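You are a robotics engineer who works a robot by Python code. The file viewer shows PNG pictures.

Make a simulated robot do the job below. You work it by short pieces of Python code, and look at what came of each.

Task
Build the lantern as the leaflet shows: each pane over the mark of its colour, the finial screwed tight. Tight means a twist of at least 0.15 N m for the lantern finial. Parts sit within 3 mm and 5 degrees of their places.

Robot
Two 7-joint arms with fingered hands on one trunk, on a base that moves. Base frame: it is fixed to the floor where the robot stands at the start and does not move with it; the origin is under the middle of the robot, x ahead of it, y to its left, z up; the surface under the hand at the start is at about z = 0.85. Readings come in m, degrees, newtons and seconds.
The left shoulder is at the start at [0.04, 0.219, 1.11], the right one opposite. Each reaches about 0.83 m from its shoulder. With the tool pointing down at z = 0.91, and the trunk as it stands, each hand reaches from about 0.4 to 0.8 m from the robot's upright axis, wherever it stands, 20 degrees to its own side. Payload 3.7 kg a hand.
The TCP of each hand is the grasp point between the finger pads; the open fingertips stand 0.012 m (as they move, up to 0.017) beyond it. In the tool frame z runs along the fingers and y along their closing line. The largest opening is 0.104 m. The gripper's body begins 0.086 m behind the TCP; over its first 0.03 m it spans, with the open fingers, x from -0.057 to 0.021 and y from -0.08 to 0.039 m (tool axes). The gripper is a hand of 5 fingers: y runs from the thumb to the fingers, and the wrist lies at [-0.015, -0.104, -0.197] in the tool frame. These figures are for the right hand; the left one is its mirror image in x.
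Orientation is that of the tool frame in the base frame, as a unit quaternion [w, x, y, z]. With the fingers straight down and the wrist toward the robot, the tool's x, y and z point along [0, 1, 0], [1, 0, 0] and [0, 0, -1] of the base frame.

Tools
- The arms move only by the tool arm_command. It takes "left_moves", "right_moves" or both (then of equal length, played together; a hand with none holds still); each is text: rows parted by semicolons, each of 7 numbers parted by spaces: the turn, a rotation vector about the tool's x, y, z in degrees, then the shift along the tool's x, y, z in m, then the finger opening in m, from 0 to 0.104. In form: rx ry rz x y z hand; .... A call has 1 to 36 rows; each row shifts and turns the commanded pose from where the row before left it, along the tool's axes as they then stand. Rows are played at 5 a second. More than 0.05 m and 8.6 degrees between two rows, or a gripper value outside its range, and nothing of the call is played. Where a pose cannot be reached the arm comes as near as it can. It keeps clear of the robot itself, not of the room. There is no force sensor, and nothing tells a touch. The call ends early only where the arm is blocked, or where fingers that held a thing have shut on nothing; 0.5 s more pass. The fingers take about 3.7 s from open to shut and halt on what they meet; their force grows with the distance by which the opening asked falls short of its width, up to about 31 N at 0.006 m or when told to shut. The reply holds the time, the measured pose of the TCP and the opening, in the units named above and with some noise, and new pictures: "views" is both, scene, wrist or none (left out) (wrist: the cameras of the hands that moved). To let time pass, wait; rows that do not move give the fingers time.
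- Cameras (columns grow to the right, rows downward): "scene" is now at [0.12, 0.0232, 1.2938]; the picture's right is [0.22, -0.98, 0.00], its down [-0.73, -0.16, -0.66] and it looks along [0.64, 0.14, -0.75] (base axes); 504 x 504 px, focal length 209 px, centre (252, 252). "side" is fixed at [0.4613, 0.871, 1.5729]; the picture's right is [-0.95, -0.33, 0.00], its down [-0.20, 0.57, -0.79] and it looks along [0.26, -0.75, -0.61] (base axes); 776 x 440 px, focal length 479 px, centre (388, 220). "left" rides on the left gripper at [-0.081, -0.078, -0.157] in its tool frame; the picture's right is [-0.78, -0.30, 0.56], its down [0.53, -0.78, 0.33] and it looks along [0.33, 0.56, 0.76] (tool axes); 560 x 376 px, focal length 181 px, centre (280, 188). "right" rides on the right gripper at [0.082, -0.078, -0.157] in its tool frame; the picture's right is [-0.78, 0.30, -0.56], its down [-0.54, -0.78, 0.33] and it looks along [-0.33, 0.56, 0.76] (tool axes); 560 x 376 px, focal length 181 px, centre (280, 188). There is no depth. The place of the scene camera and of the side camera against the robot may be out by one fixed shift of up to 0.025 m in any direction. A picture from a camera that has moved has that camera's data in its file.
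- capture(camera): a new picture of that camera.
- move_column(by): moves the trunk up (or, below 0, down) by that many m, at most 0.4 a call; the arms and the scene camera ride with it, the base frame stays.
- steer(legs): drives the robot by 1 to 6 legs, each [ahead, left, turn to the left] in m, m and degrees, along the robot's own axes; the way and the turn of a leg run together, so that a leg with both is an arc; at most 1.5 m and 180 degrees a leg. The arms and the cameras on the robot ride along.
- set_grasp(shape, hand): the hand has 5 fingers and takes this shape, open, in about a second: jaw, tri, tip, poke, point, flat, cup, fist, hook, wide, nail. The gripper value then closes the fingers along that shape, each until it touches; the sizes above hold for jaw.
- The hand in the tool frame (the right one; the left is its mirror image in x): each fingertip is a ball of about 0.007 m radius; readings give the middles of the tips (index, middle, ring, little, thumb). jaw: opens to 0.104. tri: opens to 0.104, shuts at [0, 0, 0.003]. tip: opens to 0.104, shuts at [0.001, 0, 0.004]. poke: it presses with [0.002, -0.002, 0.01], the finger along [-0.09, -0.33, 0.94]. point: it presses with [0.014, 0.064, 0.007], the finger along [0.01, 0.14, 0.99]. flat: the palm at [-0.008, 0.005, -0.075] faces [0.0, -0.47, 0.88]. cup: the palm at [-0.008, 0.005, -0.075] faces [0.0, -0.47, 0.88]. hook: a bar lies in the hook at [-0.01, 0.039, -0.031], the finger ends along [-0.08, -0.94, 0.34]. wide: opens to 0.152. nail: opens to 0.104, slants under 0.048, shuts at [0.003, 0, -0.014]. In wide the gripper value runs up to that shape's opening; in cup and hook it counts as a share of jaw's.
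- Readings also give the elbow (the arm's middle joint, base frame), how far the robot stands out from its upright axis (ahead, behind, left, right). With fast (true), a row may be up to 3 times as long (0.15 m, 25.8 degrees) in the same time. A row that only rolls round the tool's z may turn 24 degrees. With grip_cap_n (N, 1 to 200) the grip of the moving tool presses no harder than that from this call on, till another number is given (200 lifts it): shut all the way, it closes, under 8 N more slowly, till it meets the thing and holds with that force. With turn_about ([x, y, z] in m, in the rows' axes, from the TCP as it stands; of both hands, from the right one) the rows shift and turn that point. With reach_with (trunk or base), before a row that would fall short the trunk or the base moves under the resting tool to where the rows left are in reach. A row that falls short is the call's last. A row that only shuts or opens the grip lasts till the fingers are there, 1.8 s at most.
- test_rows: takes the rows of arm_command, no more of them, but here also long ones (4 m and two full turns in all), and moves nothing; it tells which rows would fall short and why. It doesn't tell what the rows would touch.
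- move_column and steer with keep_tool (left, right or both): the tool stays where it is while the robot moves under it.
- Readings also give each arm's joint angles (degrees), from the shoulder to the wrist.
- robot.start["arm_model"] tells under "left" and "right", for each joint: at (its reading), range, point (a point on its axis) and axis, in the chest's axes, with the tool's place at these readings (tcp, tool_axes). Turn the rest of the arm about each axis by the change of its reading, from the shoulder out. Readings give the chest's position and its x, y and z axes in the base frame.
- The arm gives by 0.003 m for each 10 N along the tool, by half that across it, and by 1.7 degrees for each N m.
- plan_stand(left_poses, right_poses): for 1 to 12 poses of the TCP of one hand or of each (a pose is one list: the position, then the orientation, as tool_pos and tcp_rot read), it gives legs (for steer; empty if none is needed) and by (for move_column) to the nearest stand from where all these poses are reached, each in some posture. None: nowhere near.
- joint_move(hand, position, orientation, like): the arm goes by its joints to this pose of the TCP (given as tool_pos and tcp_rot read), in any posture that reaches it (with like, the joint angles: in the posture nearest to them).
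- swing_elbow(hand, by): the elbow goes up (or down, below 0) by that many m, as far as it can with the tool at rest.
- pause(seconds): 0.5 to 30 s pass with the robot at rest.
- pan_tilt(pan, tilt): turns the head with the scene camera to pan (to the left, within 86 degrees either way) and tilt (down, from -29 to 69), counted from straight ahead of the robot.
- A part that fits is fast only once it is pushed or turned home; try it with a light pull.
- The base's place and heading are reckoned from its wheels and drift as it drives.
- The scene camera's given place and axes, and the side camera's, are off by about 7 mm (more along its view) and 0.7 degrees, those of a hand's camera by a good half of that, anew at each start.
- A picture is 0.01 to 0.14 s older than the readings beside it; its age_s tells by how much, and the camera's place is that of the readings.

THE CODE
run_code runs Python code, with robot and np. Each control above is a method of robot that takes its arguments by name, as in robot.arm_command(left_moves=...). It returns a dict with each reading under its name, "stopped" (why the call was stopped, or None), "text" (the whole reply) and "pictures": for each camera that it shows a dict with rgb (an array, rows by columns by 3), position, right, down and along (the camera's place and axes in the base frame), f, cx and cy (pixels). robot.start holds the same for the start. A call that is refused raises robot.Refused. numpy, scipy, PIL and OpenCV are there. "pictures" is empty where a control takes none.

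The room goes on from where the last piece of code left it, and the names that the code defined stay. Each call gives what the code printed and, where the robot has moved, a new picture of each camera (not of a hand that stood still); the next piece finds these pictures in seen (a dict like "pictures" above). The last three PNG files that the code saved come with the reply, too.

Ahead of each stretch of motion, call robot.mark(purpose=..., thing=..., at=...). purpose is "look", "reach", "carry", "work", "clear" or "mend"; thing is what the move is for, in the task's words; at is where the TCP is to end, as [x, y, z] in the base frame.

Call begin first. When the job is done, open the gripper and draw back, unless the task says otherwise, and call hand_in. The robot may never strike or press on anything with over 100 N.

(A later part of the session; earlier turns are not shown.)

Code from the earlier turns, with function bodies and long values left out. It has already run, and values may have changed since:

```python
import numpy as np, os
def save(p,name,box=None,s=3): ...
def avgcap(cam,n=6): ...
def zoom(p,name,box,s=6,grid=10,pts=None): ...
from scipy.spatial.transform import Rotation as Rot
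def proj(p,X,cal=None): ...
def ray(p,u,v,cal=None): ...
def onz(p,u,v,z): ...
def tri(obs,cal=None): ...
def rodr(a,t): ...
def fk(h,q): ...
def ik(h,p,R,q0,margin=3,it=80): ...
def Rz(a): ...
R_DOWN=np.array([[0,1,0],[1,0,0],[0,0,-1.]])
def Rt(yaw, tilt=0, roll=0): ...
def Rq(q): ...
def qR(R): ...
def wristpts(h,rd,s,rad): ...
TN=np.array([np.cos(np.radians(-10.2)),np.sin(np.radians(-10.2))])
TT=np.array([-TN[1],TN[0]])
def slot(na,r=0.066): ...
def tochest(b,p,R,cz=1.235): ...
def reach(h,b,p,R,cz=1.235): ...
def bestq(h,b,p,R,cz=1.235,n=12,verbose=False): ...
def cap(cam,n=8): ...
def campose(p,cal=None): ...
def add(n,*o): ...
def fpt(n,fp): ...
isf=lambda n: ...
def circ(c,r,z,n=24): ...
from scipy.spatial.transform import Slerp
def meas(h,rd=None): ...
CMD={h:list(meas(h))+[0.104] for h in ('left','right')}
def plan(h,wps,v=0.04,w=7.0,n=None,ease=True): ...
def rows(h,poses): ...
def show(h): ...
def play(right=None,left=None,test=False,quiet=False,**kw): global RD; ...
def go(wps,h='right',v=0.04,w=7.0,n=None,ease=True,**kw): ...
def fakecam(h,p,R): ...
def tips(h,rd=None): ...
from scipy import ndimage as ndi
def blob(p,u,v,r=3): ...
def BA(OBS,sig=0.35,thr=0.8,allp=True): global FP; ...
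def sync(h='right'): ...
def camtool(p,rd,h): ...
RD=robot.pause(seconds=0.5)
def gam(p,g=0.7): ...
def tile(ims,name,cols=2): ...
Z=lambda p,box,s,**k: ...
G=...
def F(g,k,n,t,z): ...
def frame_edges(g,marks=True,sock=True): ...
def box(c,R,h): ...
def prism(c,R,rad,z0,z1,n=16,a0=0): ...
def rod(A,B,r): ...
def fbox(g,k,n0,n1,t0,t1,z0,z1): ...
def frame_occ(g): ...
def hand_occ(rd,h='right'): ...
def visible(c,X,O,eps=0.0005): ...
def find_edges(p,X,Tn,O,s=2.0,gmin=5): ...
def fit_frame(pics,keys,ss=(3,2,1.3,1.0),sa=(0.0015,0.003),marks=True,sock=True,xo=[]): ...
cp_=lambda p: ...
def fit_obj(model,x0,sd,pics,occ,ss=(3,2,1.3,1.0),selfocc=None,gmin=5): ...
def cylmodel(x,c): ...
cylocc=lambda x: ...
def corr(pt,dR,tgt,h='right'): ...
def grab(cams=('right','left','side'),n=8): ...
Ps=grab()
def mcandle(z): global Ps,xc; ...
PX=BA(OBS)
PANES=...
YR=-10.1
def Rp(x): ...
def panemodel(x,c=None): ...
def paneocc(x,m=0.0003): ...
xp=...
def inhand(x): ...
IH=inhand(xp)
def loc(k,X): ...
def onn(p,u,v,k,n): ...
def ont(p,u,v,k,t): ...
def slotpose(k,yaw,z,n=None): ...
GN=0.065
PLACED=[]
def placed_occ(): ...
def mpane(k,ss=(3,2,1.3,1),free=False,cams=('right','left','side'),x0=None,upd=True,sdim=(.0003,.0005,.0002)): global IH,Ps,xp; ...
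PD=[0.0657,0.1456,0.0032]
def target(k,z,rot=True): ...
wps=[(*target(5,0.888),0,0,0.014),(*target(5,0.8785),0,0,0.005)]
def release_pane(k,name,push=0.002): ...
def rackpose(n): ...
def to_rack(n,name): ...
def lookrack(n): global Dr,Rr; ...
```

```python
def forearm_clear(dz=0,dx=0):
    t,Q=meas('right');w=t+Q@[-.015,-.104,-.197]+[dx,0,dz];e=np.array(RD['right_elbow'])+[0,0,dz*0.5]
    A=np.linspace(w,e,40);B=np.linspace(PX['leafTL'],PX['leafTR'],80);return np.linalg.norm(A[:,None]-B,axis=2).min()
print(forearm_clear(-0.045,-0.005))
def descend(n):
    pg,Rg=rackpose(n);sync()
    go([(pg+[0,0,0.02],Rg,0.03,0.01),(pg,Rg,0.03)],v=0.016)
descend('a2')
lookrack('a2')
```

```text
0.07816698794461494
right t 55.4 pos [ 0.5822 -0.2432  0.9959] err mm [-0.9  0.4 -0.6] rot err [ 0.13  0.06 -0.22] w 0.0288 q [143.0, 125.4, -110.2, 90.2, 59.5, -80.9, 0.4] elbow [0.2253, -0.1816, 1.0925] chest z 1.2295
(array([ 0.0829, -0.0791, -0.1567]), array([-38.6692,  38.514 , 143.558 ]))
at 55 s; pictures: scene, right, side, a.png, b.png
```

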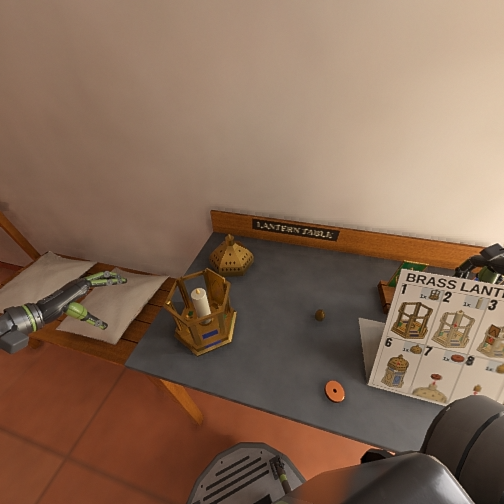

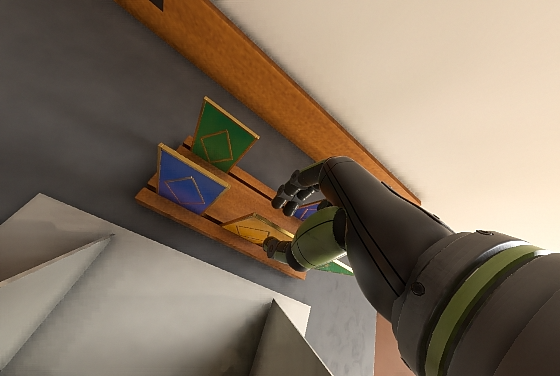

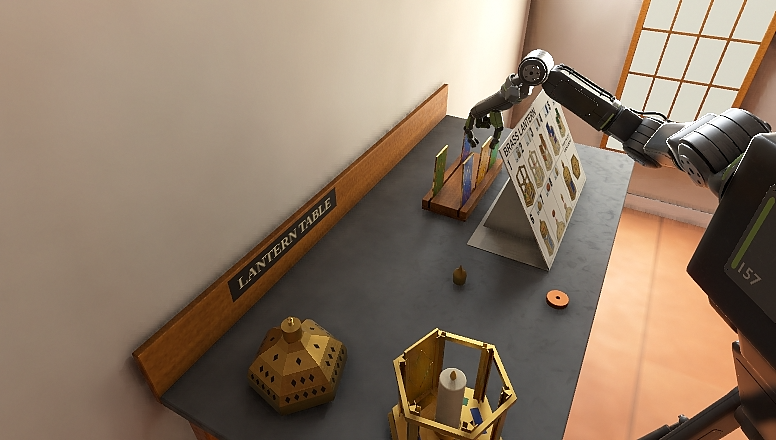

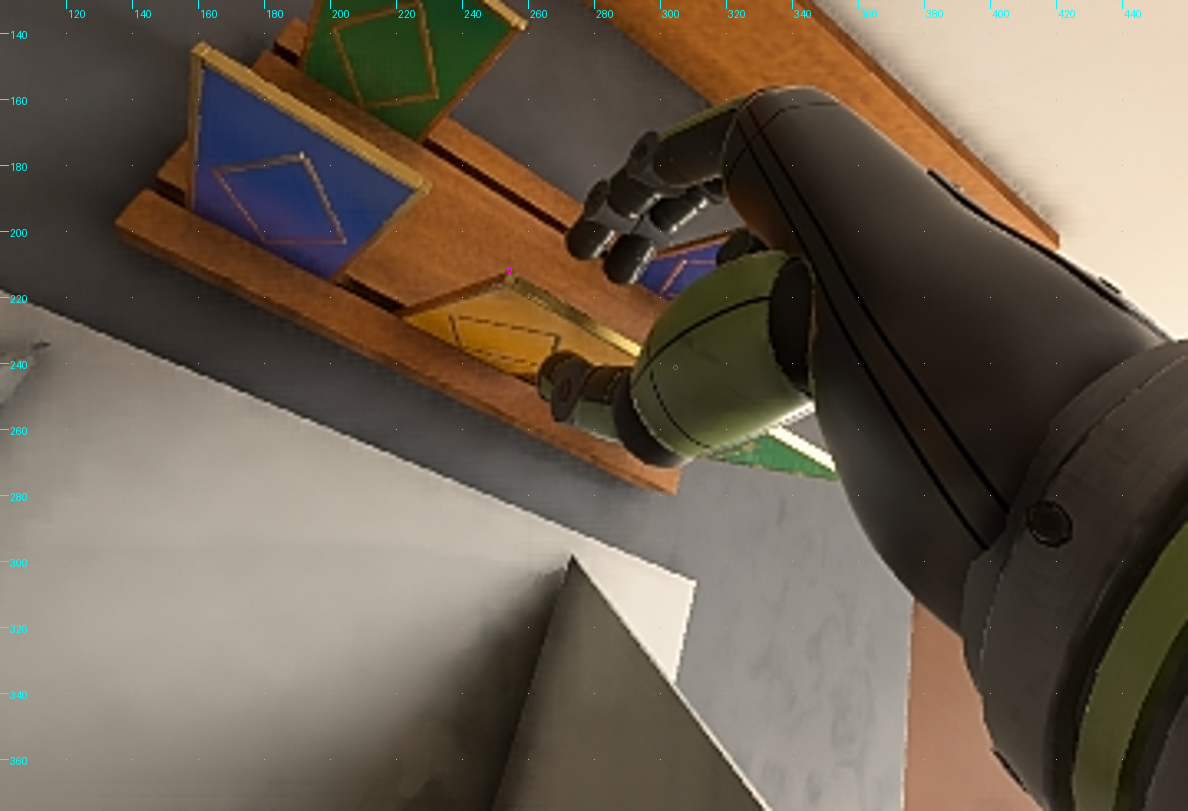

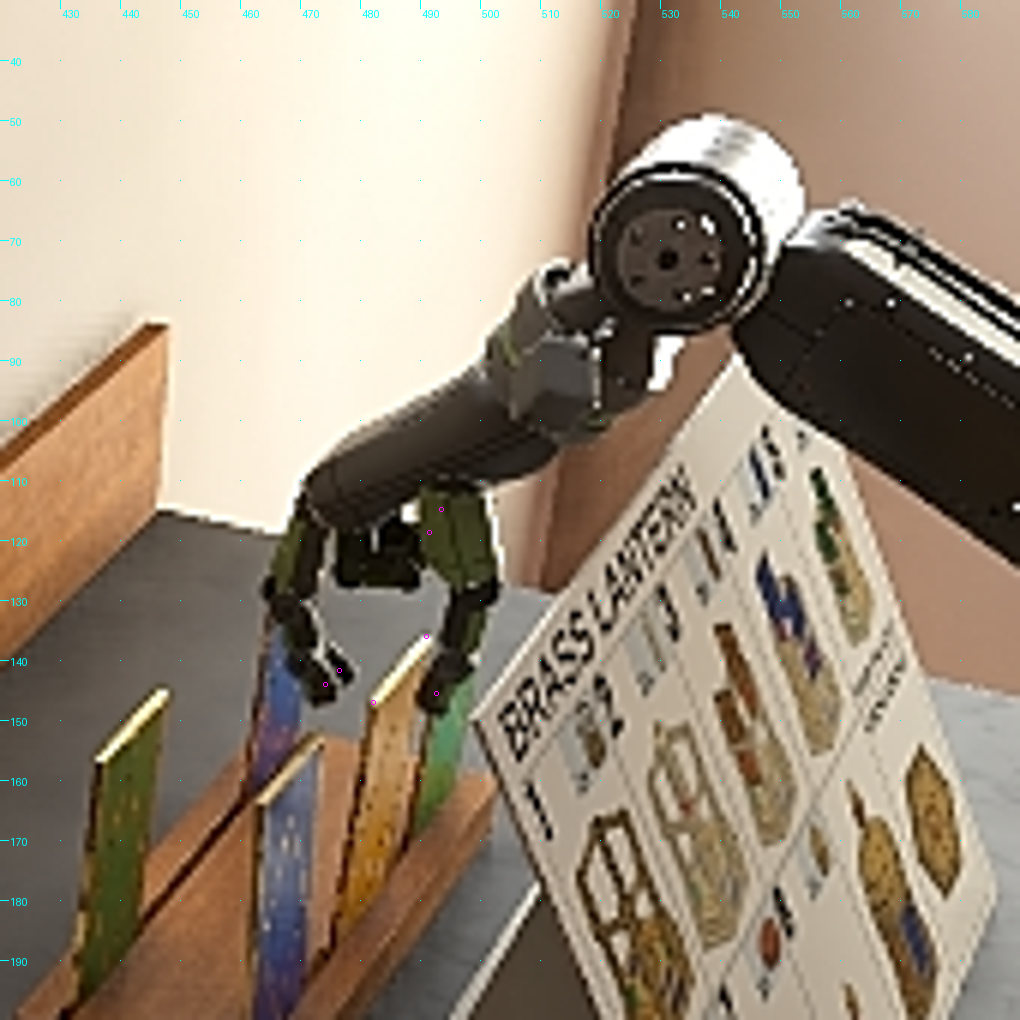

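```python
IH0=(IH[0].copy(),IH[1].copy())
def coarse_pane(pics_,rng_yaw=np.arange(-12,13,3.),rng_p=np.arange(-8,9,1.),rng_r=(-2,0,2)):
    t,Q=meas('right');best=[]
    Gm=[]
    for p in pics_:
        a=ndi.gaussian_filter(p['rgb'].astype(float),(0.8,0.8,0));Gm.append((np.gradient(a,axis=1),np.gradient(a,axis=0)))
    ho=hand_occ(RD);vis=None
    for y in rng_yaw:
      for pt in rng_p:
        for ro in rng_r:
          for dx in(-.004,-.001,.002):
            R=Q@R_DOWN@Rot.from_euler('ZYX',[y,pt,ro],degrees=True).as_matrix()
            x=np.r_[t+Q@[dx,-.001,0]-R@[0,0,.1385],Rot.from_matrix(R).as_euler('ZYX'),PD]
            X,Tn=panemodel(x);s=0
            if vis is None: vis=[visible(campose(p)[0],X,ho) for p in pics_]
            for p,(gx,gy),vi in zip(pics_,Gm,vis):
                uv=proj(p,X[vi]);tv=proj(p,X[vi]+Tn[vi]*.001)-uv;tv/=np.linalg.norm(tv,axis=1)[:,None]
                i=uv[:,1].astype(int);j=uv[:,0].astype(int);ok=(i>=0)&(j>=0)&(i<gx.shape[0])&(j<gx.shape[1])
                g=np.linalg.norm(-gx[i[ok],j[ok]]*tv[ok,1:2]+gy[i[ok],j[ok]]*tv[ok,0:1],axis=1);s+=np.minimum(g,25).sum()
            best.append((s,x))
    return max(best,key=lambda b:b[0])[1]
def mhand():
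    global IH,xp,Ps
    Ps=[cap('right'),cap('side'),cap('scene')]
    x0=coarse_pane(Ps)
    xp,sd=fit_obj(panemodel,x0,[.005]*3+[.05]*3+[.0003,.0005,.0002],Ps,hand_occ(RD),ss=(2.5,1.5,1),selfocc=paneocc)
    IH=inhand(xp);print('foot',xp[:3],'in hand',IH[0],Rot.from_matrix(R_DOWN@IH[1]).as_euler('ZYX',degrees=True))
    ims=[]
    for p in Ps:
        u,v=proj(p,xp[:3]+[0,0,.07])[0].astype(int);u=min(u,p['rgb'].shape[1]-55);ims.append(Z(p,(u-55,v-55,u+55,v+55),5.4,pts=p['oe'],grid=0))
    tile(ims,'a.png')
def pick(name,k):
    p0,R_=CMD['right'][:2]
    play([(p0,R_,0.0)],grip_cap_n=12);print(RD['right_fingertips'])
    robot.mark(purpose="carry",thing=name,at=[float(v) for v in F(G,k,GN,0,1.016)])
    up=np.r_[TN*0.03,1]
    go([(p0+up*0.03,R_,0,0,0.012),(p0+up*0.175,R_,0,0,0.035)]);print(RD['right_fingertips'])
    mhand()
pick('amber pane',2)
```

```text
right t 57.3 pos [ 0.5822 -0.243   0.9958] err mm [-0.9  0.6 -0.7] rot err [ 0.13  0.06 -0.29] w 0.0001 q [143.0, 125.4, -110.2, 90.3, 59.5, -80.9, 0.5] elbow [0.2268, -0.1771, 1.0929] chest z 1.2295
[[0.0076, 0.0048, 0.0036], [-0.0094, 0.0061, 0.0028], [-0.0248, -0.0073, -0.0603], [-0.0362, -0.0064, -0.0659], [0.0006, -0.0092, 0.0032]]
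right t 59.7 pos [ 0.5877 -0.2433  1.1705] err mm [-0.5  1.3 -1. ] rot err [ 0.13  0.06 -0.22] w 0.0001 q [143.4, 106.8, -91.4, 82.6, 61.7, -102.8, 0.5] elbow [0.2911, -0.1909, 1.1728] chest z 1.2291
[[0.0087, 0.0043, 0.0047], [-0.0094, 0.0061, 0.0031], [-0.025, -0.0053, -0.0663], [-0.0364, -0.0056, -0.0699], [-0.0012, -0.0089, 0.003]]
[('right', 75, 0.11), ('side', 90, 0.18), ('scene', 60, 0.34)]
foot [ 0.5774 -0.2478  1.0294] in hand [-0.0065  0.0008  0.1414] [ 5.8632 -0.4268 -2.1656]
at 60 s; pictures: scene, right, side, a.png
```

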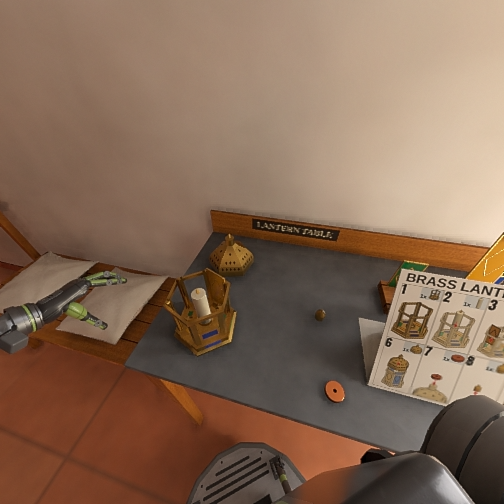

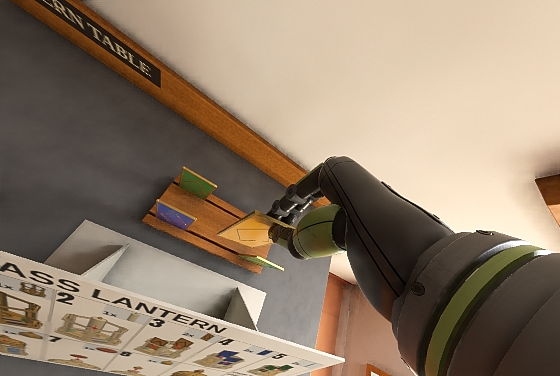

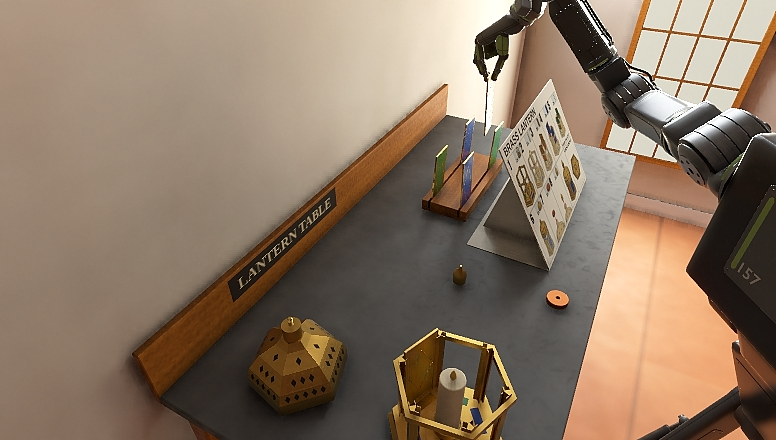

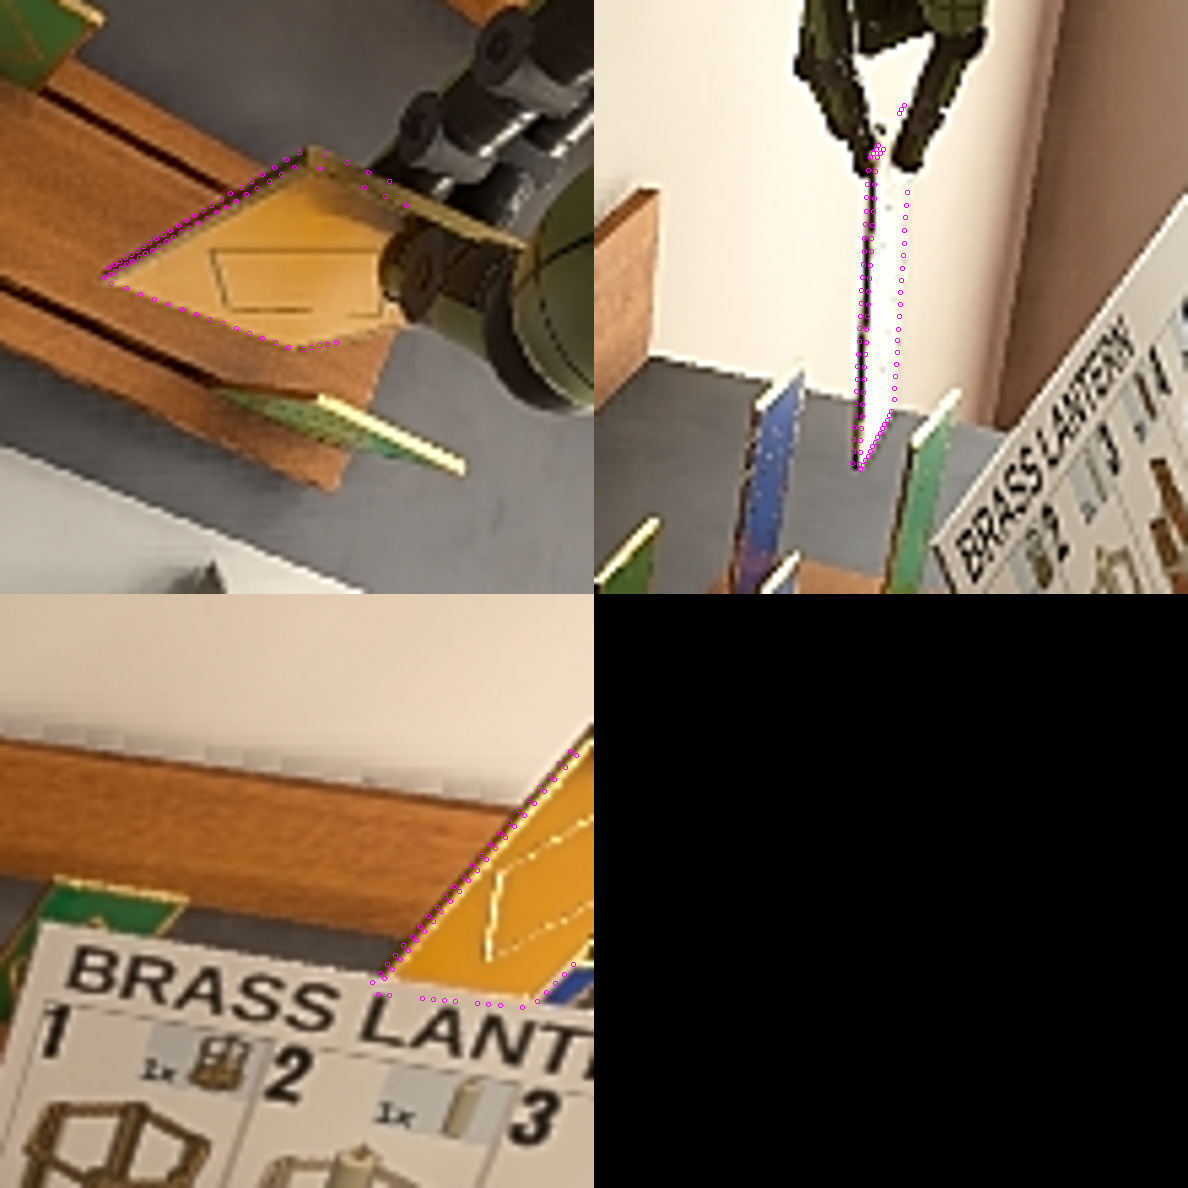

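```python
a_,b_,c_=PX['leafTL'],PX['leafTR'],PX['leafBL'];u1=(b_-a_)/np.linalg.norm(b_-a_);u2=c_-a_;u2-=u1*(u2@u1);u2/=np.linalg.norm(u2)
LEAF=[box((b_+c_)/2,np.array([u1,u2,np.cross(u1,u2)]).T,[.217,.155,.004])]
xp,sd=fit_obj(panemodel,xp,[.005]*3+[.05]*3+[.0003,.0005,.0002],Ps,hand_occ(RD)+LEAF,ss=(2.5,1.5,1),selfocc=paneocc)
IH=inhand(xp);print(IH[0],Rot.from_matrix(R_DOWN@IH[1]).as_euler('ZYX',degrees=True))
sync()
def carry_wps(k,yaw):
    p0,R_=CMD['right'][:2];p1,Q=slotpose(k,yaw,1.022);sl=Slerp([0,1],Rot.from_matrix([R_,Q]))
    return [([max(0.63,p0[0]),0.03,1.19],sl(.25).as_matrix(),0,0.12),(p1+[0,0,0.032],Q,0,0.02),(p1,Q,0,0,0.015)]
wps=carry_wps(2,-30)
go(wps+[(*slotpose(2,-30,0.876),0)],test=True)
```

```text
[('right', 75, 0.12), ('side', 89, 0.2), ('scene', 43, 0.29)]
[-0.0064  0.0008  0.142 ] [ 6.1302 -0.3881 -2.1234]
27 every row is in reach
right fingertips at the last pose, as now bent (base frame): [[0.462, 0.494, 1.017], [0.453, 0.479, 1.017], [0.434, 0.47, 1.086], [0.426, 0.461, 1.089], [0.446, 0.494, 1.018]]
at 60 s; pictures: scene, side
```

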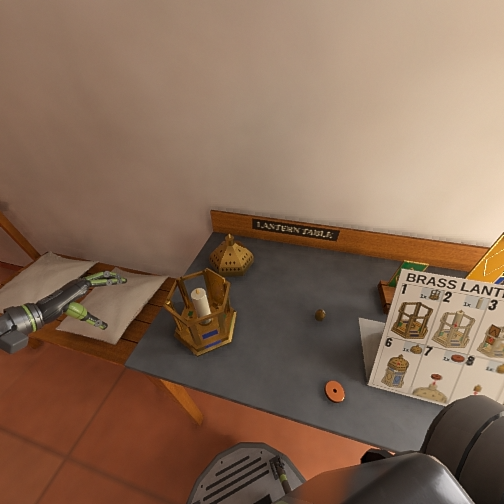

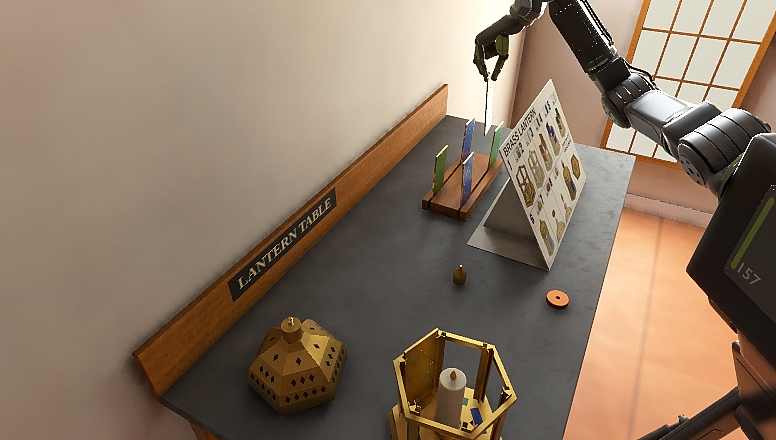

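```python
def simulate(ps,q0=None,h='right',verbose=True):
    q=np.array(RD[h+'_joint angles'] if q0 is None else q0,float);C=np.array(RD['chest axes']).T;c=np.array(RD['chest position']);out=[]
    Lp=np.array([a_+u1*s+u2*t for s in np.linspace(0,.425,44) for t in np.linspace(0,.3,16)])
    for p,R,_ in ps:
        q,e,pts=ik(h,C.T@(p-c),C.T@R,q,margin=1);W=pts@C.T+c
        de=np.linalg.norm(Lp-W[3],axis=1).min();df=np.linalg.norm(np.linspace(W[3],W[5],25)[:,None]-Lp,axis=2).min();out.append((de,df))
        if verbose: print(p.round(2),q.round(0),W[3].round(2),round(de,3),round(df,3),round(e,4))
    print('min elbow/forearm distance',np.min(out,0),'end q',q.round(0),'elbow',W[3].round(3));return q
_=simulate(plan('right',wps))
```

```text
[ 0.59 -0.23  1.17] [ 143.  107.  -93.   86.   62. -103.    4.] [ 0.29 -0.19  1.17] 0.201 0.18 0.0
[ 0.59 -0.2   1.17] [ 143.  106.  -95.   91.   63. -103.   10.] [ 0.29 -0.19  1.17] 0.2 0.181 0.0
[ 0.6  -0.16  1.18] [ 143.  105.  -98.   96.   65. -104.   19.] [ 0.3  -0.19  1.18] 0.199 0.182 0.0
[ 0.61 -0.12  1.18] [ 142.  102. -101.  101.   66. -104.   28.] [ 0.31 -0.19  1.19] 0.197 0.184 0.0
[ 0.61 -0.08  1.18] [ 142.   99. -103.  105.   68. -103.   37.] [ 0.32 -0.19  1.2 ] 0.195 0.186 0.0
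[ 0.62 -0.04  1.18] [ 141.   95. -105.  108.   69. -103.   45.] [ 0.33 -0.18  1.22] 0.193 0.189 0.0
[ 0.62 -0.    1.19] [ 140.   90. -107.  111.   71. -103.   54.] [ 0.35 -0.17  1.24] 0.194 0.193 0.0
[0.61 0.03 1.19] [ 139.   85. -108.  113.   73. -103.   63.] [ 0.36 -0.16  1.26] 0.198 0.198 0.0
[0.61 0.07 1.19] [ 137.   80. -109.  116.   75. -103.   73.] [ 0.38 -0.15  1.28] 0.205 0.205 0.0
[0.6  0.11 1.19] [ 136.   74. -109.  117.   77. -104.   82.] [ 0.4  -0.13  1.3 ] 0.217 0.217 0.0
[0.58 0.15 1.19] [ 135.   67. -109.  119.   80. -105.   92.] [ 0.41 -0.1   1.32] 0.23 0.23 0.0
[0.57 0.19 1.19] [ 134.   60. -108.  120.   83. -106.  101.] [ 0.43 -0.08  1.34] 0.246 0.246 0.0
[0.56 0.22 1.19] [ 132.   53. -107.  119.   87. -106.  109.] [ 0.44 -0.04  1.36] 0.262 0.262 0.0
[0.54 0.26 1.19] [ 131.   45. -106.  117.   90. -107.  117.] [ 0.45 -0.    1.38] 0.277 0.277 0.0
[0.53 0.3  1.19] [ 130.   38. -105.  114.   93. -107.  123.] [0.45 0.04 1.39] 0.292 0.292 0.0
[0.51 0.33 1.19] [ 129.   30. -104.  110.   95. -108.  128.] [0.46 0.08 1.4 ] 0.309 0.309 0.0
[0.5  0.37 1.19] [ 128.   22. -103.  105.   98. -109.  133.] [0.45 0.12 1.41] 0.329 0.329 0.0
[0.48 0.41 1.2 ] [ 127.   15. -103.   99.   99. -109.  136.] [0.44 0.16 1.41] 0.351 0.351 0.0
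[0.47 0.44 1.2 ] [ 126.    7. -102.   92.  101. -110.  137.] [0.43 0.2  1.41] 0.374 0.374 0.0
[0.46 0.48 1.19] [ 125.   -0. -102.   83.  102. -111.  139.] [0.42 0.24 1.41] 0.397 0.397 0.0
[0.45 0.49 1.18] [ 124.   -2. -103.   83.  101. -110.  140.] [0.42 0.25 1.4 ] 0.398 0.398 0.0
[0.45 0.49 1.17] [ 123.   -2. -103.   84.  101. -109.  141.] [0.42 0.25 1.4 ] 0.395 0.395 0.0002
[0.45 0.49 1.16] [ 123.   -2. -104.   84.  101. -109.  142.] [0.42 0.25 1.4 ] 0.394 0.394 0.0
min elbow/forearm distance [0.1929 0.1804] end q [ 123.   -2. -104.   84.  101. -109.  142.] elbow [0.42  0.25  1.396]
at 60 s; pictures: none, as the robot has not moved
```

```python
go(wps)
mpane(2,ss=(5,4,3,2,1.3,1))
```

```text
right t 65.3 pos [0.4541 0.4886 1.1662] err mm [ 1.9 -1.4  2.1] rot err [0.03 0.25 0.19] w 0.0001 q [125.2, -0.7, -105.6, 86.2, 103.0, -106.6, 141.5] elbow [0.4143, 0.2476, 1.4067] chest z 1.23
right 237 med 0.11 adj [ 0.7 -0.7 -0.1] [0.18 0.19 0.04]
left 276 med 0.11 adj [-1.4 -1.7  1.1] [-0.02 -0.01  0.21]
side 198 med 0.1 adj [-0.3  2.1  0.4] [ 0.12  0.   -0.06]
[('right', 72, 0.16), ('left', 33, 0.26), ('side', 79, 0.18)]
foot [  64.5   -1.4 1021.6] top [  60.6    3.7 1167.1] yaw err 2.99 tilt [1.4  2.08] dims [0.0657 0.1456 0.0037] sd [0.08 0.15 0.21]
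in hand [-0.0049 -0.0005  0.1445] [8.8905 0.8861 0.0295]
at 65 s; pictures: scene, right, side, a.png
```

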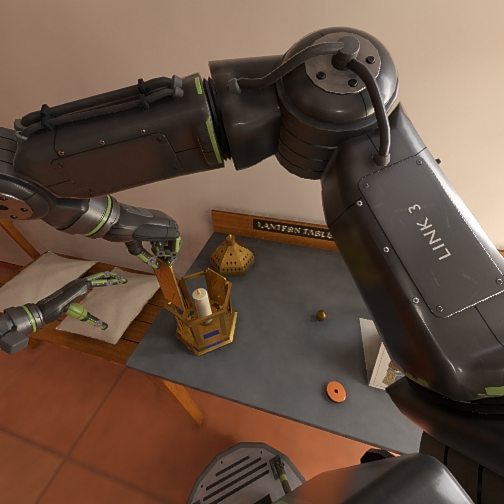

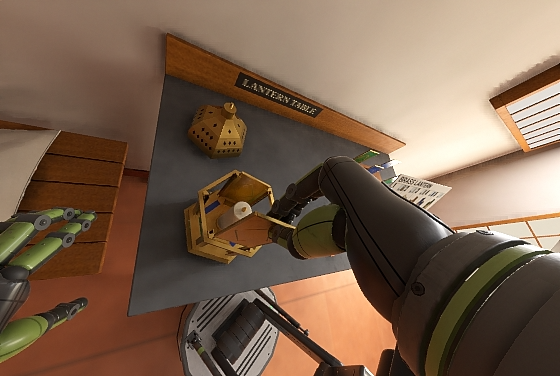

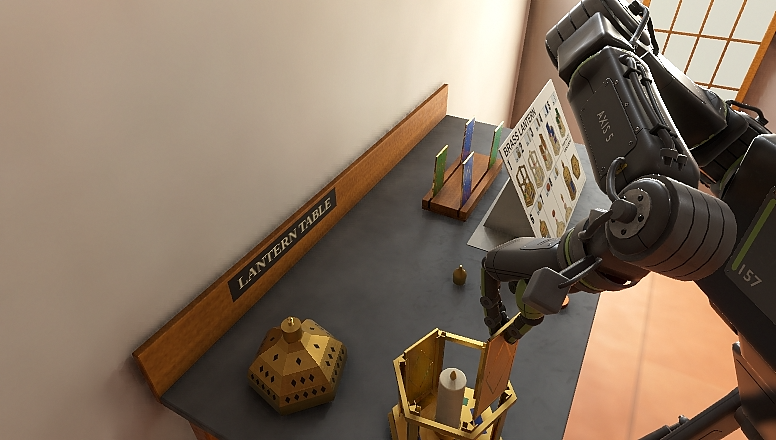

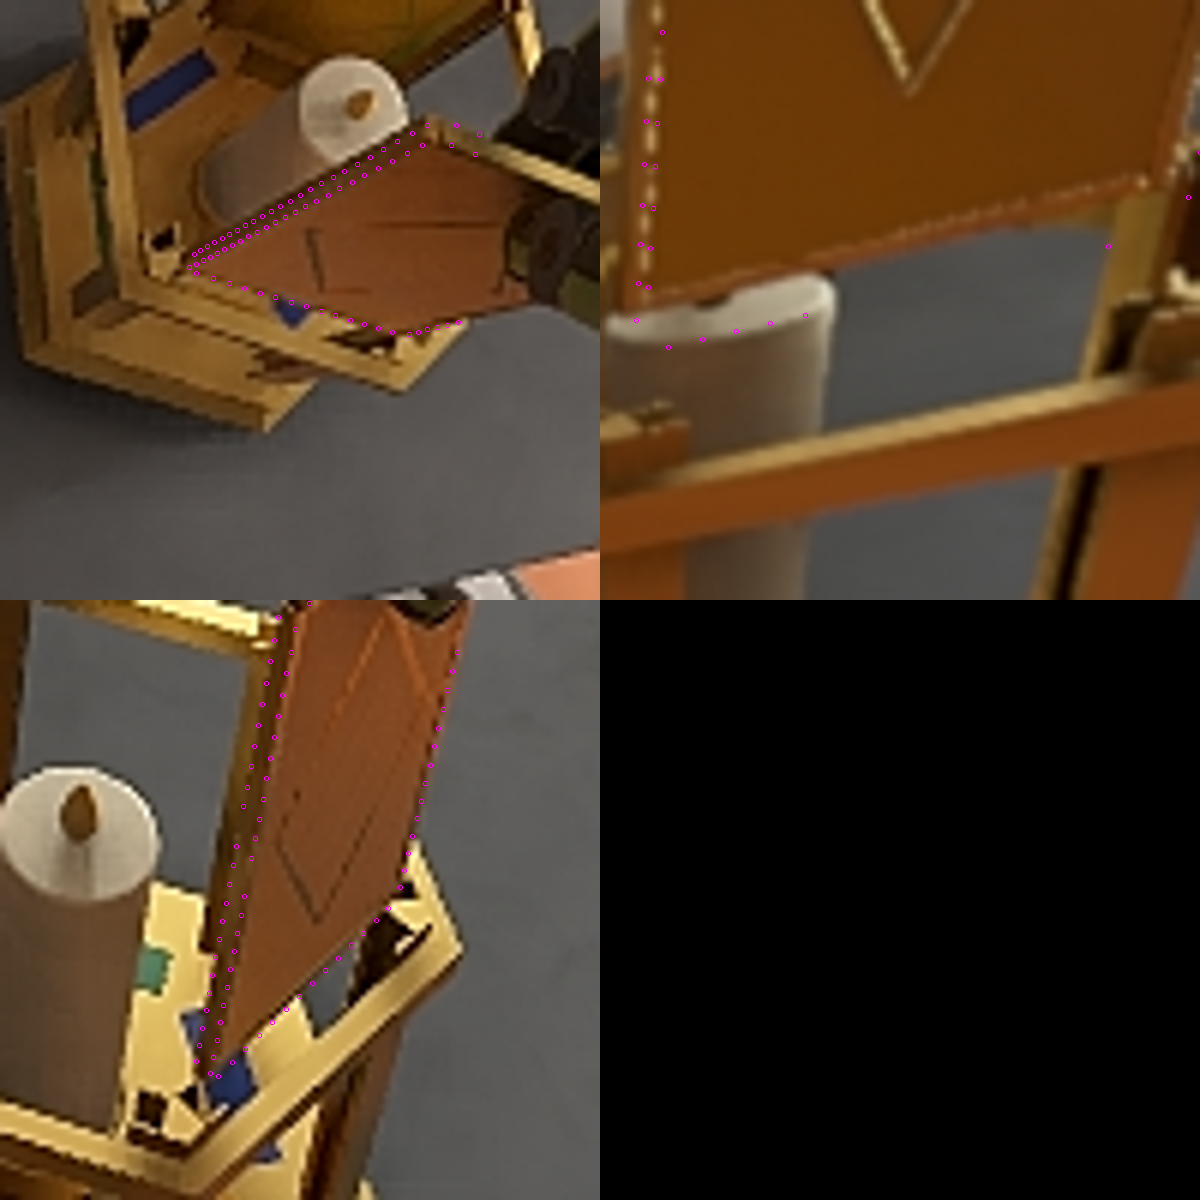

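```python
from scipy.optimize import minimize
def global_fit(model,x0,sd,pics_,occ,selfocc=None,n=1500,keep=6):
    x0=np.array(x0,float);sd=np.array(sd,float);m=len(sd)
    vis=[visible(campose(p)[0],model(x0,campose(p)[0])[0],occ+(selfocc(x0) if selfocc else [])) for p in pics_]
    cps=[campose(p) for p in pics_]
    def maps(s):
        o=[]
        for p in pics_:
            a=ndi.gaussian_filter(p['rgb'].astype(np.float32),(s,s,0));o.append(np.concatenate([np.gradient(a,axis=1),np.gradient(a,axis=0)],2)*(s+.3))
        return o
    def score(d,Gm):
        x=x0.copy();x[:m]+=d*sd;s=0
        for p,g,vi,(c,R) in zip(pics_,Gm,vis,cps):
            X,Tn=model(x,c);Y=(X[vi]-c)@R;Y2=Y+Tn[vi]@R*.001
            uv=Y[:,:2]/Y[:,2:]*p['f'];tv=Y2[:,:2]/Y2[:,2:]*p['f']-uv;tv/=np.linalg.norm(tv,axis=1)[:,None];uv+=[p['cx']-.5,p['cy']-.5]
            ok=(uv>=0).all(1)&(uv[:,0]<g.shape[1]-1)&(uv[:,1]<g.shape[0]-1);uv=uv[ok];tv=tv[ok]
            j,i=uv.astype(int).T;fu=(uv[:,0]-j)[:,None];fv=(uv[:,1]-i)[:,None]
            gg=(g[i,j]*(1-fu)+g[i,j+1]*fu)*(1-fv)+(g[i+1,j]*(1-fu)+g[i+1,j+1]*fu)*fv
            s+=np.tanh(np.linalg.norm(-gg[:,:3]*tv[:,1:2]+gg[:,3:]*tv[:,0:1],axis=1)/20).sum()
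        return -s+0.5*(d**2).sum()
    G1,G2=maps(1.5),maps(0.6);rng=np.random.default_rng(1);D=rng.normal(size=(n,m));D[0]=0
    S=np.array([score(d,G1) for d in D]);out=[]
    for d in D[np.argsort(S)[:keep]]:
        d=minimize(score,d,args=(G1,),method='BFGS',options=dict(eps=.02,maxiter=15)).x
        o=minimize(score,d,args=(G2,),method='BFGS',options=dict(eps=.01,maxiter=15));out.append((o.fun,o.x))
    out.sort(key=lambda o:o[0]);print('scores',[round(o[0],1) for o in out])
    x=x0.copy();x[:m]+=out[0][1]*sd;return x
def mpane(k,free=False,cams=('right','left','side'),upd=True,glob=False):
    global Ps,xp,IH
    t,Q=meas('right');x0=np.r_[t+Q@IH[0],Rot.from_matrix(Q@IH[1]).as_euler('ZYX'),PD]
    Ps=grab(cams)
    fit_frame(Ps,['x','y','a'] if free else [],ss=(3,2,1.3,1),xo=placed_occ()+paneocc(x0,.003),sock=False)
    O=hand_occ(RD)+frame_occ(G)+placed_occ()+[box(t+Q@[.087,-.087,-.169],Q,[.006]*3)]
    if glob: x0=global_fit(panemodel,x0,[.0025]*3+[.03,.015,.015],Ps,O,paneocc)
    xp,sd=fit_obj(panemodel,x0,[.005]*3+[.05]*3+[.0003,.0005,.0002],Ps,O,ss=(1.5,1.2,1) if glob else (3,2,1.3,1),selfocc=paneocc)
    R=Rp(xp);a=np.degrees(G['a'])+(k+.5)*60
    print('foot',np.round(loc(k,xp[:3])*1e3,1),'top',np.round(loc(k,xp[:3]+R@[0,0,xp[7]])*1e3,1),'yaw err',round((np.degrees(xp[3])-a+90)%180-90,2),'tilt',np.degrees(xp[4:6]).round(2),'dims',xp[6:],'sd',(sd[:3]*1e3).round(2))
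    ih=inhand(xp);print('in hand',ih[0],Rot.from_matrix(R_DOWN@ih[1]).as_euler('ZYX',degrees=True))
    if upd: IH=ih
    ims=[]
    for p in Ps:
        u,v=proj(p,F(G,k,GN,0,1.02))[0].astype(int);u=min(u,p['rgb'].shape[1]-60);v=min(v,p['rgb'].shape[0]-60);ims.append(Z(p,(u-60,v-60,u+60,v+60),5,pts=p['oe'],grid=0))
    tile(ims,'a.png')
IH=(np.array([-.004,0,.14]),R_DOWN@Rot.from_euler('ZYX',[7,0,-.5],degrees=True).as_matrix())
mpane(2,glob=True,cams=('right','left','side','scene'))
```

```text
right 237 med 0.1 adj [ 0.8 -0.7 -0.1] [0.18 0.19 0.04]
left 276 med 0.11 adj [-1.4 -1.7  1.1] [-0.02  0.    0.21]
side 198 med 0.1 adj [-0.3  2.1  0.4] [ 0.12  0.01 -0.05]
scene 300 med 0.11 adj [ 1.4  0.6 -0.6] [ 0.03 -0.08  0.06]
scores [np.float64(-202.3), np.float64(-200.2), np.float64(-193.4), np.float64(-192.8), np.float64(-192.2), np.float64(-189.2)]
[('right', 78, 0.32), ('left', 47, 0.27), ('side', 89, 0.26), ('scene', 86, 0.12)]
foot [  65.6   -4.3 1028.5] top [  61.3   -1.7 1174.8] yaw err 0.68 tilt [1.65 1.04] dims [0.0655 0.1464 0.0031] sd [0.08 0.11 0.11]
in hand [-0.0018 -0.0021  0.1378] [ 6.5705  1.0509 -0.9903]
at 65 s; pictures: a.png
```

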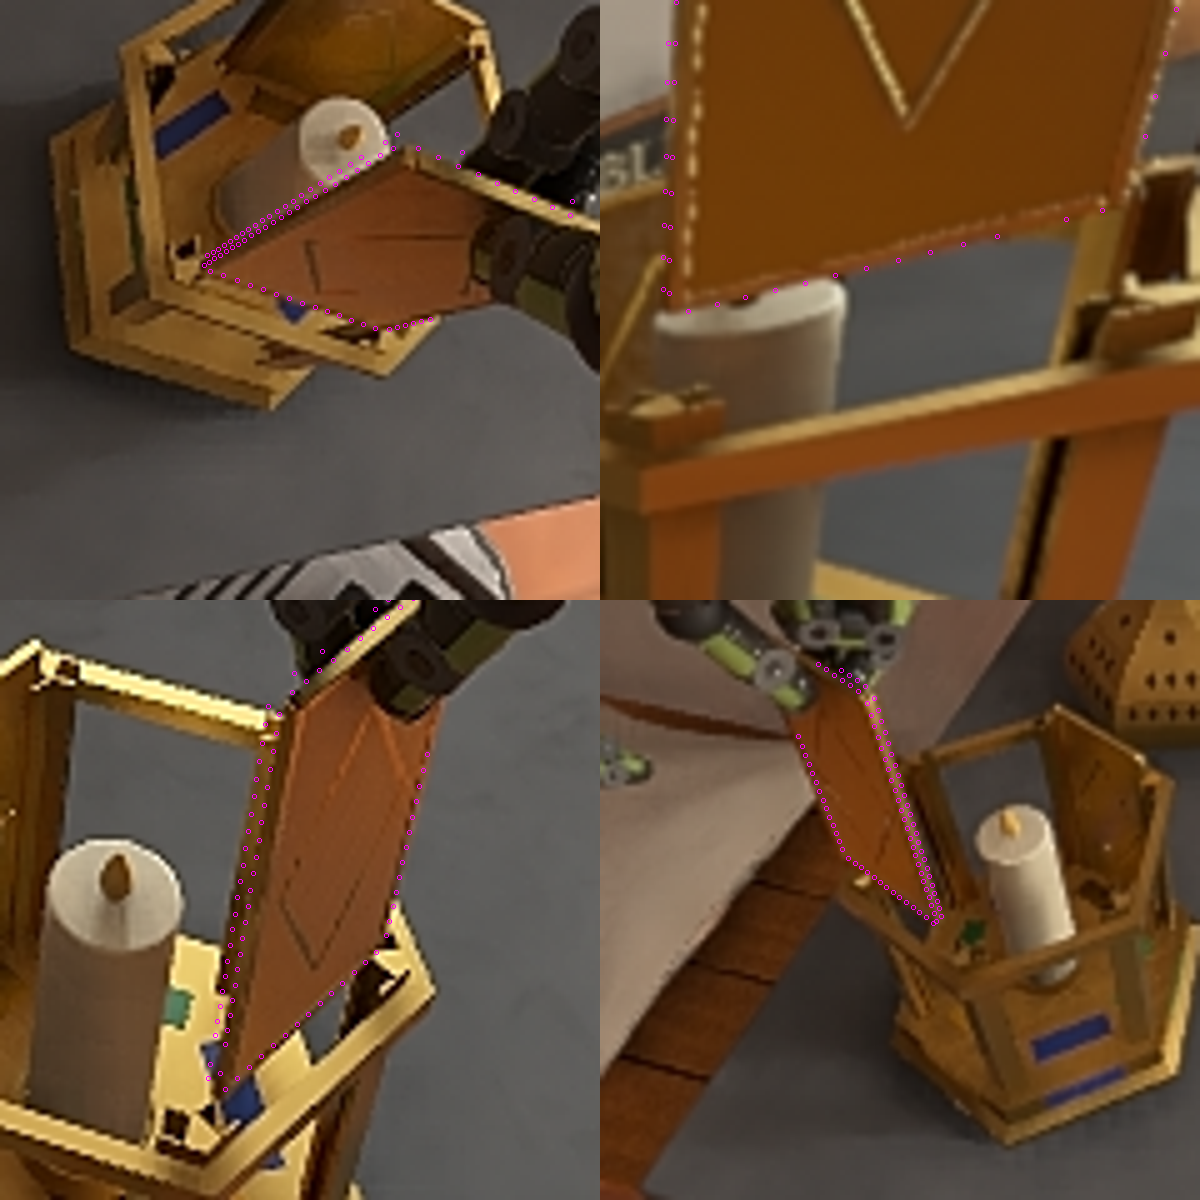

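```python
def panemodel(x,c=None):
    W,L,T=x[6:9];R=Rp(x);X=[];Tn=[]
    cl=R.T@(c-x[:3]) if c is not None else np.array([0,0,0.]);sf=np.sign(cl[0])
    for s in(-1,1):
        n=(-sf if cl[1]*s>W/2 else sf)*T/2
        z=np.linspace(.03,.97,30)*L;X.append(np.stack([0*z+n,0*z+s*W/2,z],1));Tn.append(np.tile([0,0,1.],(30,1)))
    for z in(0,L):
        n=(-sf if ((cl[2]>L) if z else (cl[2]<0)) else sf)*T/2
        t=np.linspace(-.45,.45,20)*W;X.append(np.stack([0*t+n,t,0*t+z],1));Tn.append(np.tile([0,1.,0],(20,1)))
    return np.vstack(X)@R.T+x[:3],np.vstack(Tn)@R.T
IH=(np.array([-.003,-0.002,.138]),R_DOWN@Rot.from_euler('ZYX',[7,0.3,-.3],degrees=True).as_matrix())
mpane(2,glob=True,cams=('right','left','side','scene'))
```

```text
right 236 med 0.1 adj [ 0.7 -0.7 -0.1] [0.18 0.19 0.04]
left 276 med 0.11 adj [-1.4 -1.7  1.1] [-0.02 -0.01  0.21]
side 198 med 0.1 adj [-0.3  2.1  0.4] [ 0.11  0.01 -0.05]
scene 300 med 0.1 adj [ 1.5  0.5 -0.6] [ 0.02 -0.08  0.08]
scores [np.float64(-215.6), np.float64(-215.6), np.float64(-215.6), np.float64(-215.6), np.float64(-215.6), np.float64(-213.3)]
[('right', 68, 0.1), ('left', 49, 0.11), ('side', 80, 0.18), ('scene', 77, 0.13)]
foot [  66.4   -5.2 1028.7] top [  63.3   -0.7 1173.6] yaw err 2.76 tilt [1.13 1.85] dims [0.0655 0.145  0.0034] sd [0.06 0.11 0.1 ]
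in hand [-0.001  -0.0029  0.1376] [ 8.6728  0.6036 -0.1974]
at 65 s; pictures: a.png
```

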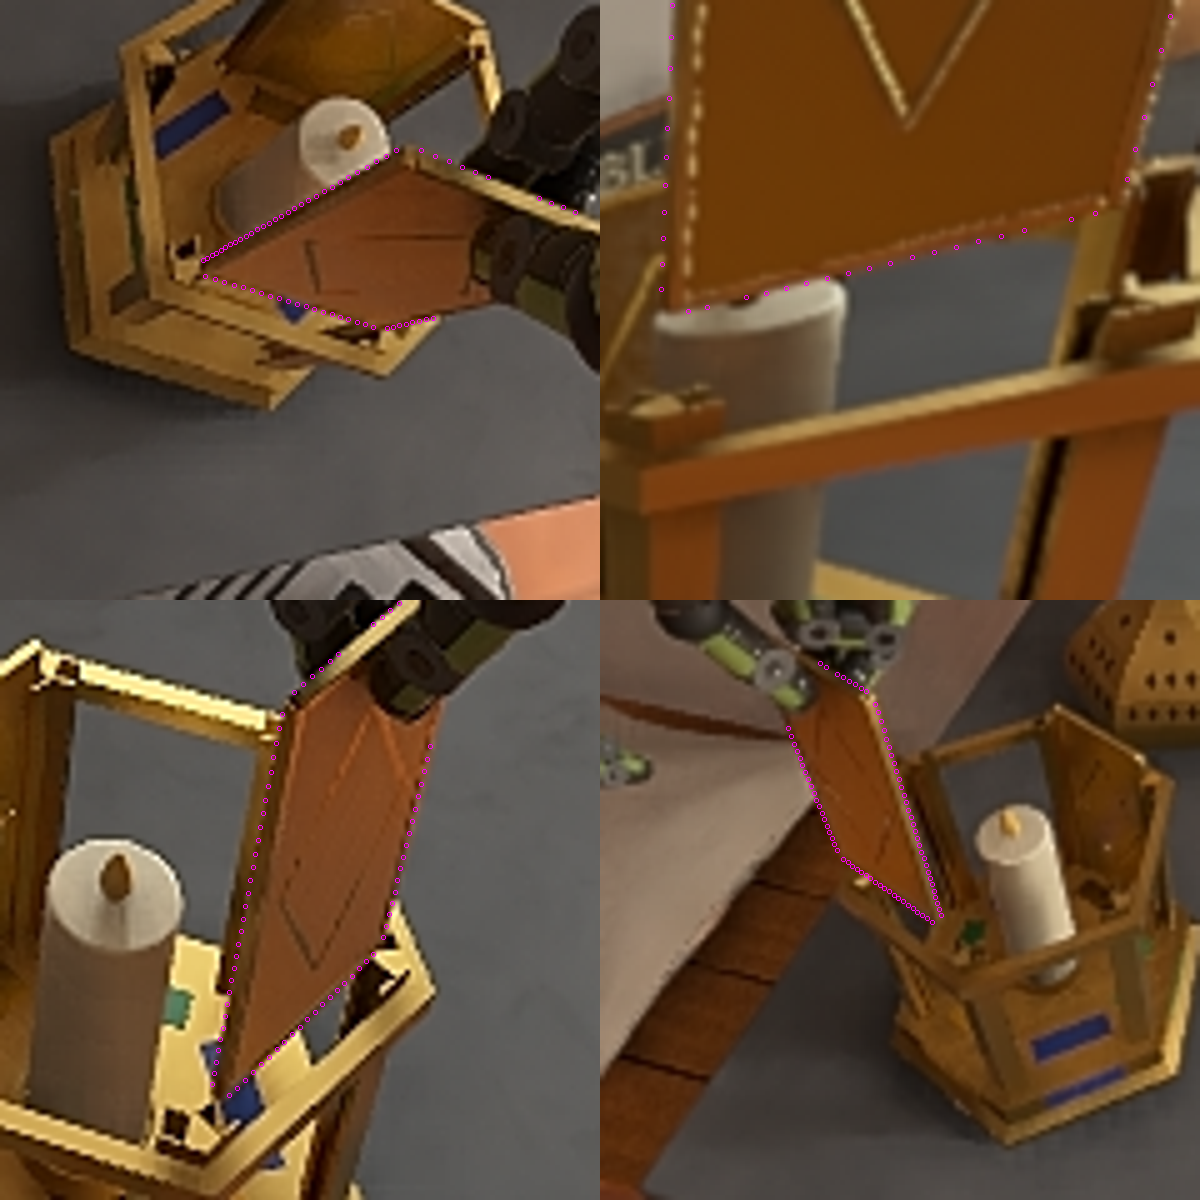

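```python
PD=[0.0655,0.1452,0.0034]
ALL=('right','left','side','scene')
sync()
go([(*target(2,1.013),0)],v=0.006,w=2)
mpane(2,cams=ALL,glob=True)
```

```text
right t 66.7 pos [0.4518 0.4882 1.152 ] err mm [-0.5 -0.4  1.4] rot err [ 0.06  0.05 -0.17] w 0.0001 q [118.4, -1.9, -100.9, 83.9, 98.4, -113.9, 144.8] elbow [0.429, 0.2605, 1.3751] chest z 1.2295
right 250 med 0.1 adj [ 0.2 -0.8  0. ] [ 0.04  0.09 -0.01]
left 271 med 0.1 adj [-1.4 -1.8  1. ] [-0.03 -0.02  0.2 ]
side 206 med 0.1 adj [-0.8  1.9  0.4] [ 0.11  0.06 -0.04]
scene 300 med 0.11 adj [ 1.5  0.7 -0.6] [ 0.05 -0.08  0.05]
scores [np.float64(-216.9), np.float64(-216.9), np.float64(-216.9), np.float64(-216.9), np.float64(-216.9), np.float64(-215.8)]
[('right', 68, 0.1), ('left', 54, 0.17), ('side', 75, 0.1), ('scene', 73, 0.1)]
foot [  65.6   -1.  1013.6] top [  65.4   -0.3 1158.9] yaw err -0.37 tilt [0.09 0.27] dims [0.0652 0.1452 0.0035] sd [0.06 0.11 0.11]
in hand [ 0.0001 -0.0039  0.1383] [ 8.6481  0.8473 -0.048 ]
at 67 s; pictures: scene, right, side, a.png
```

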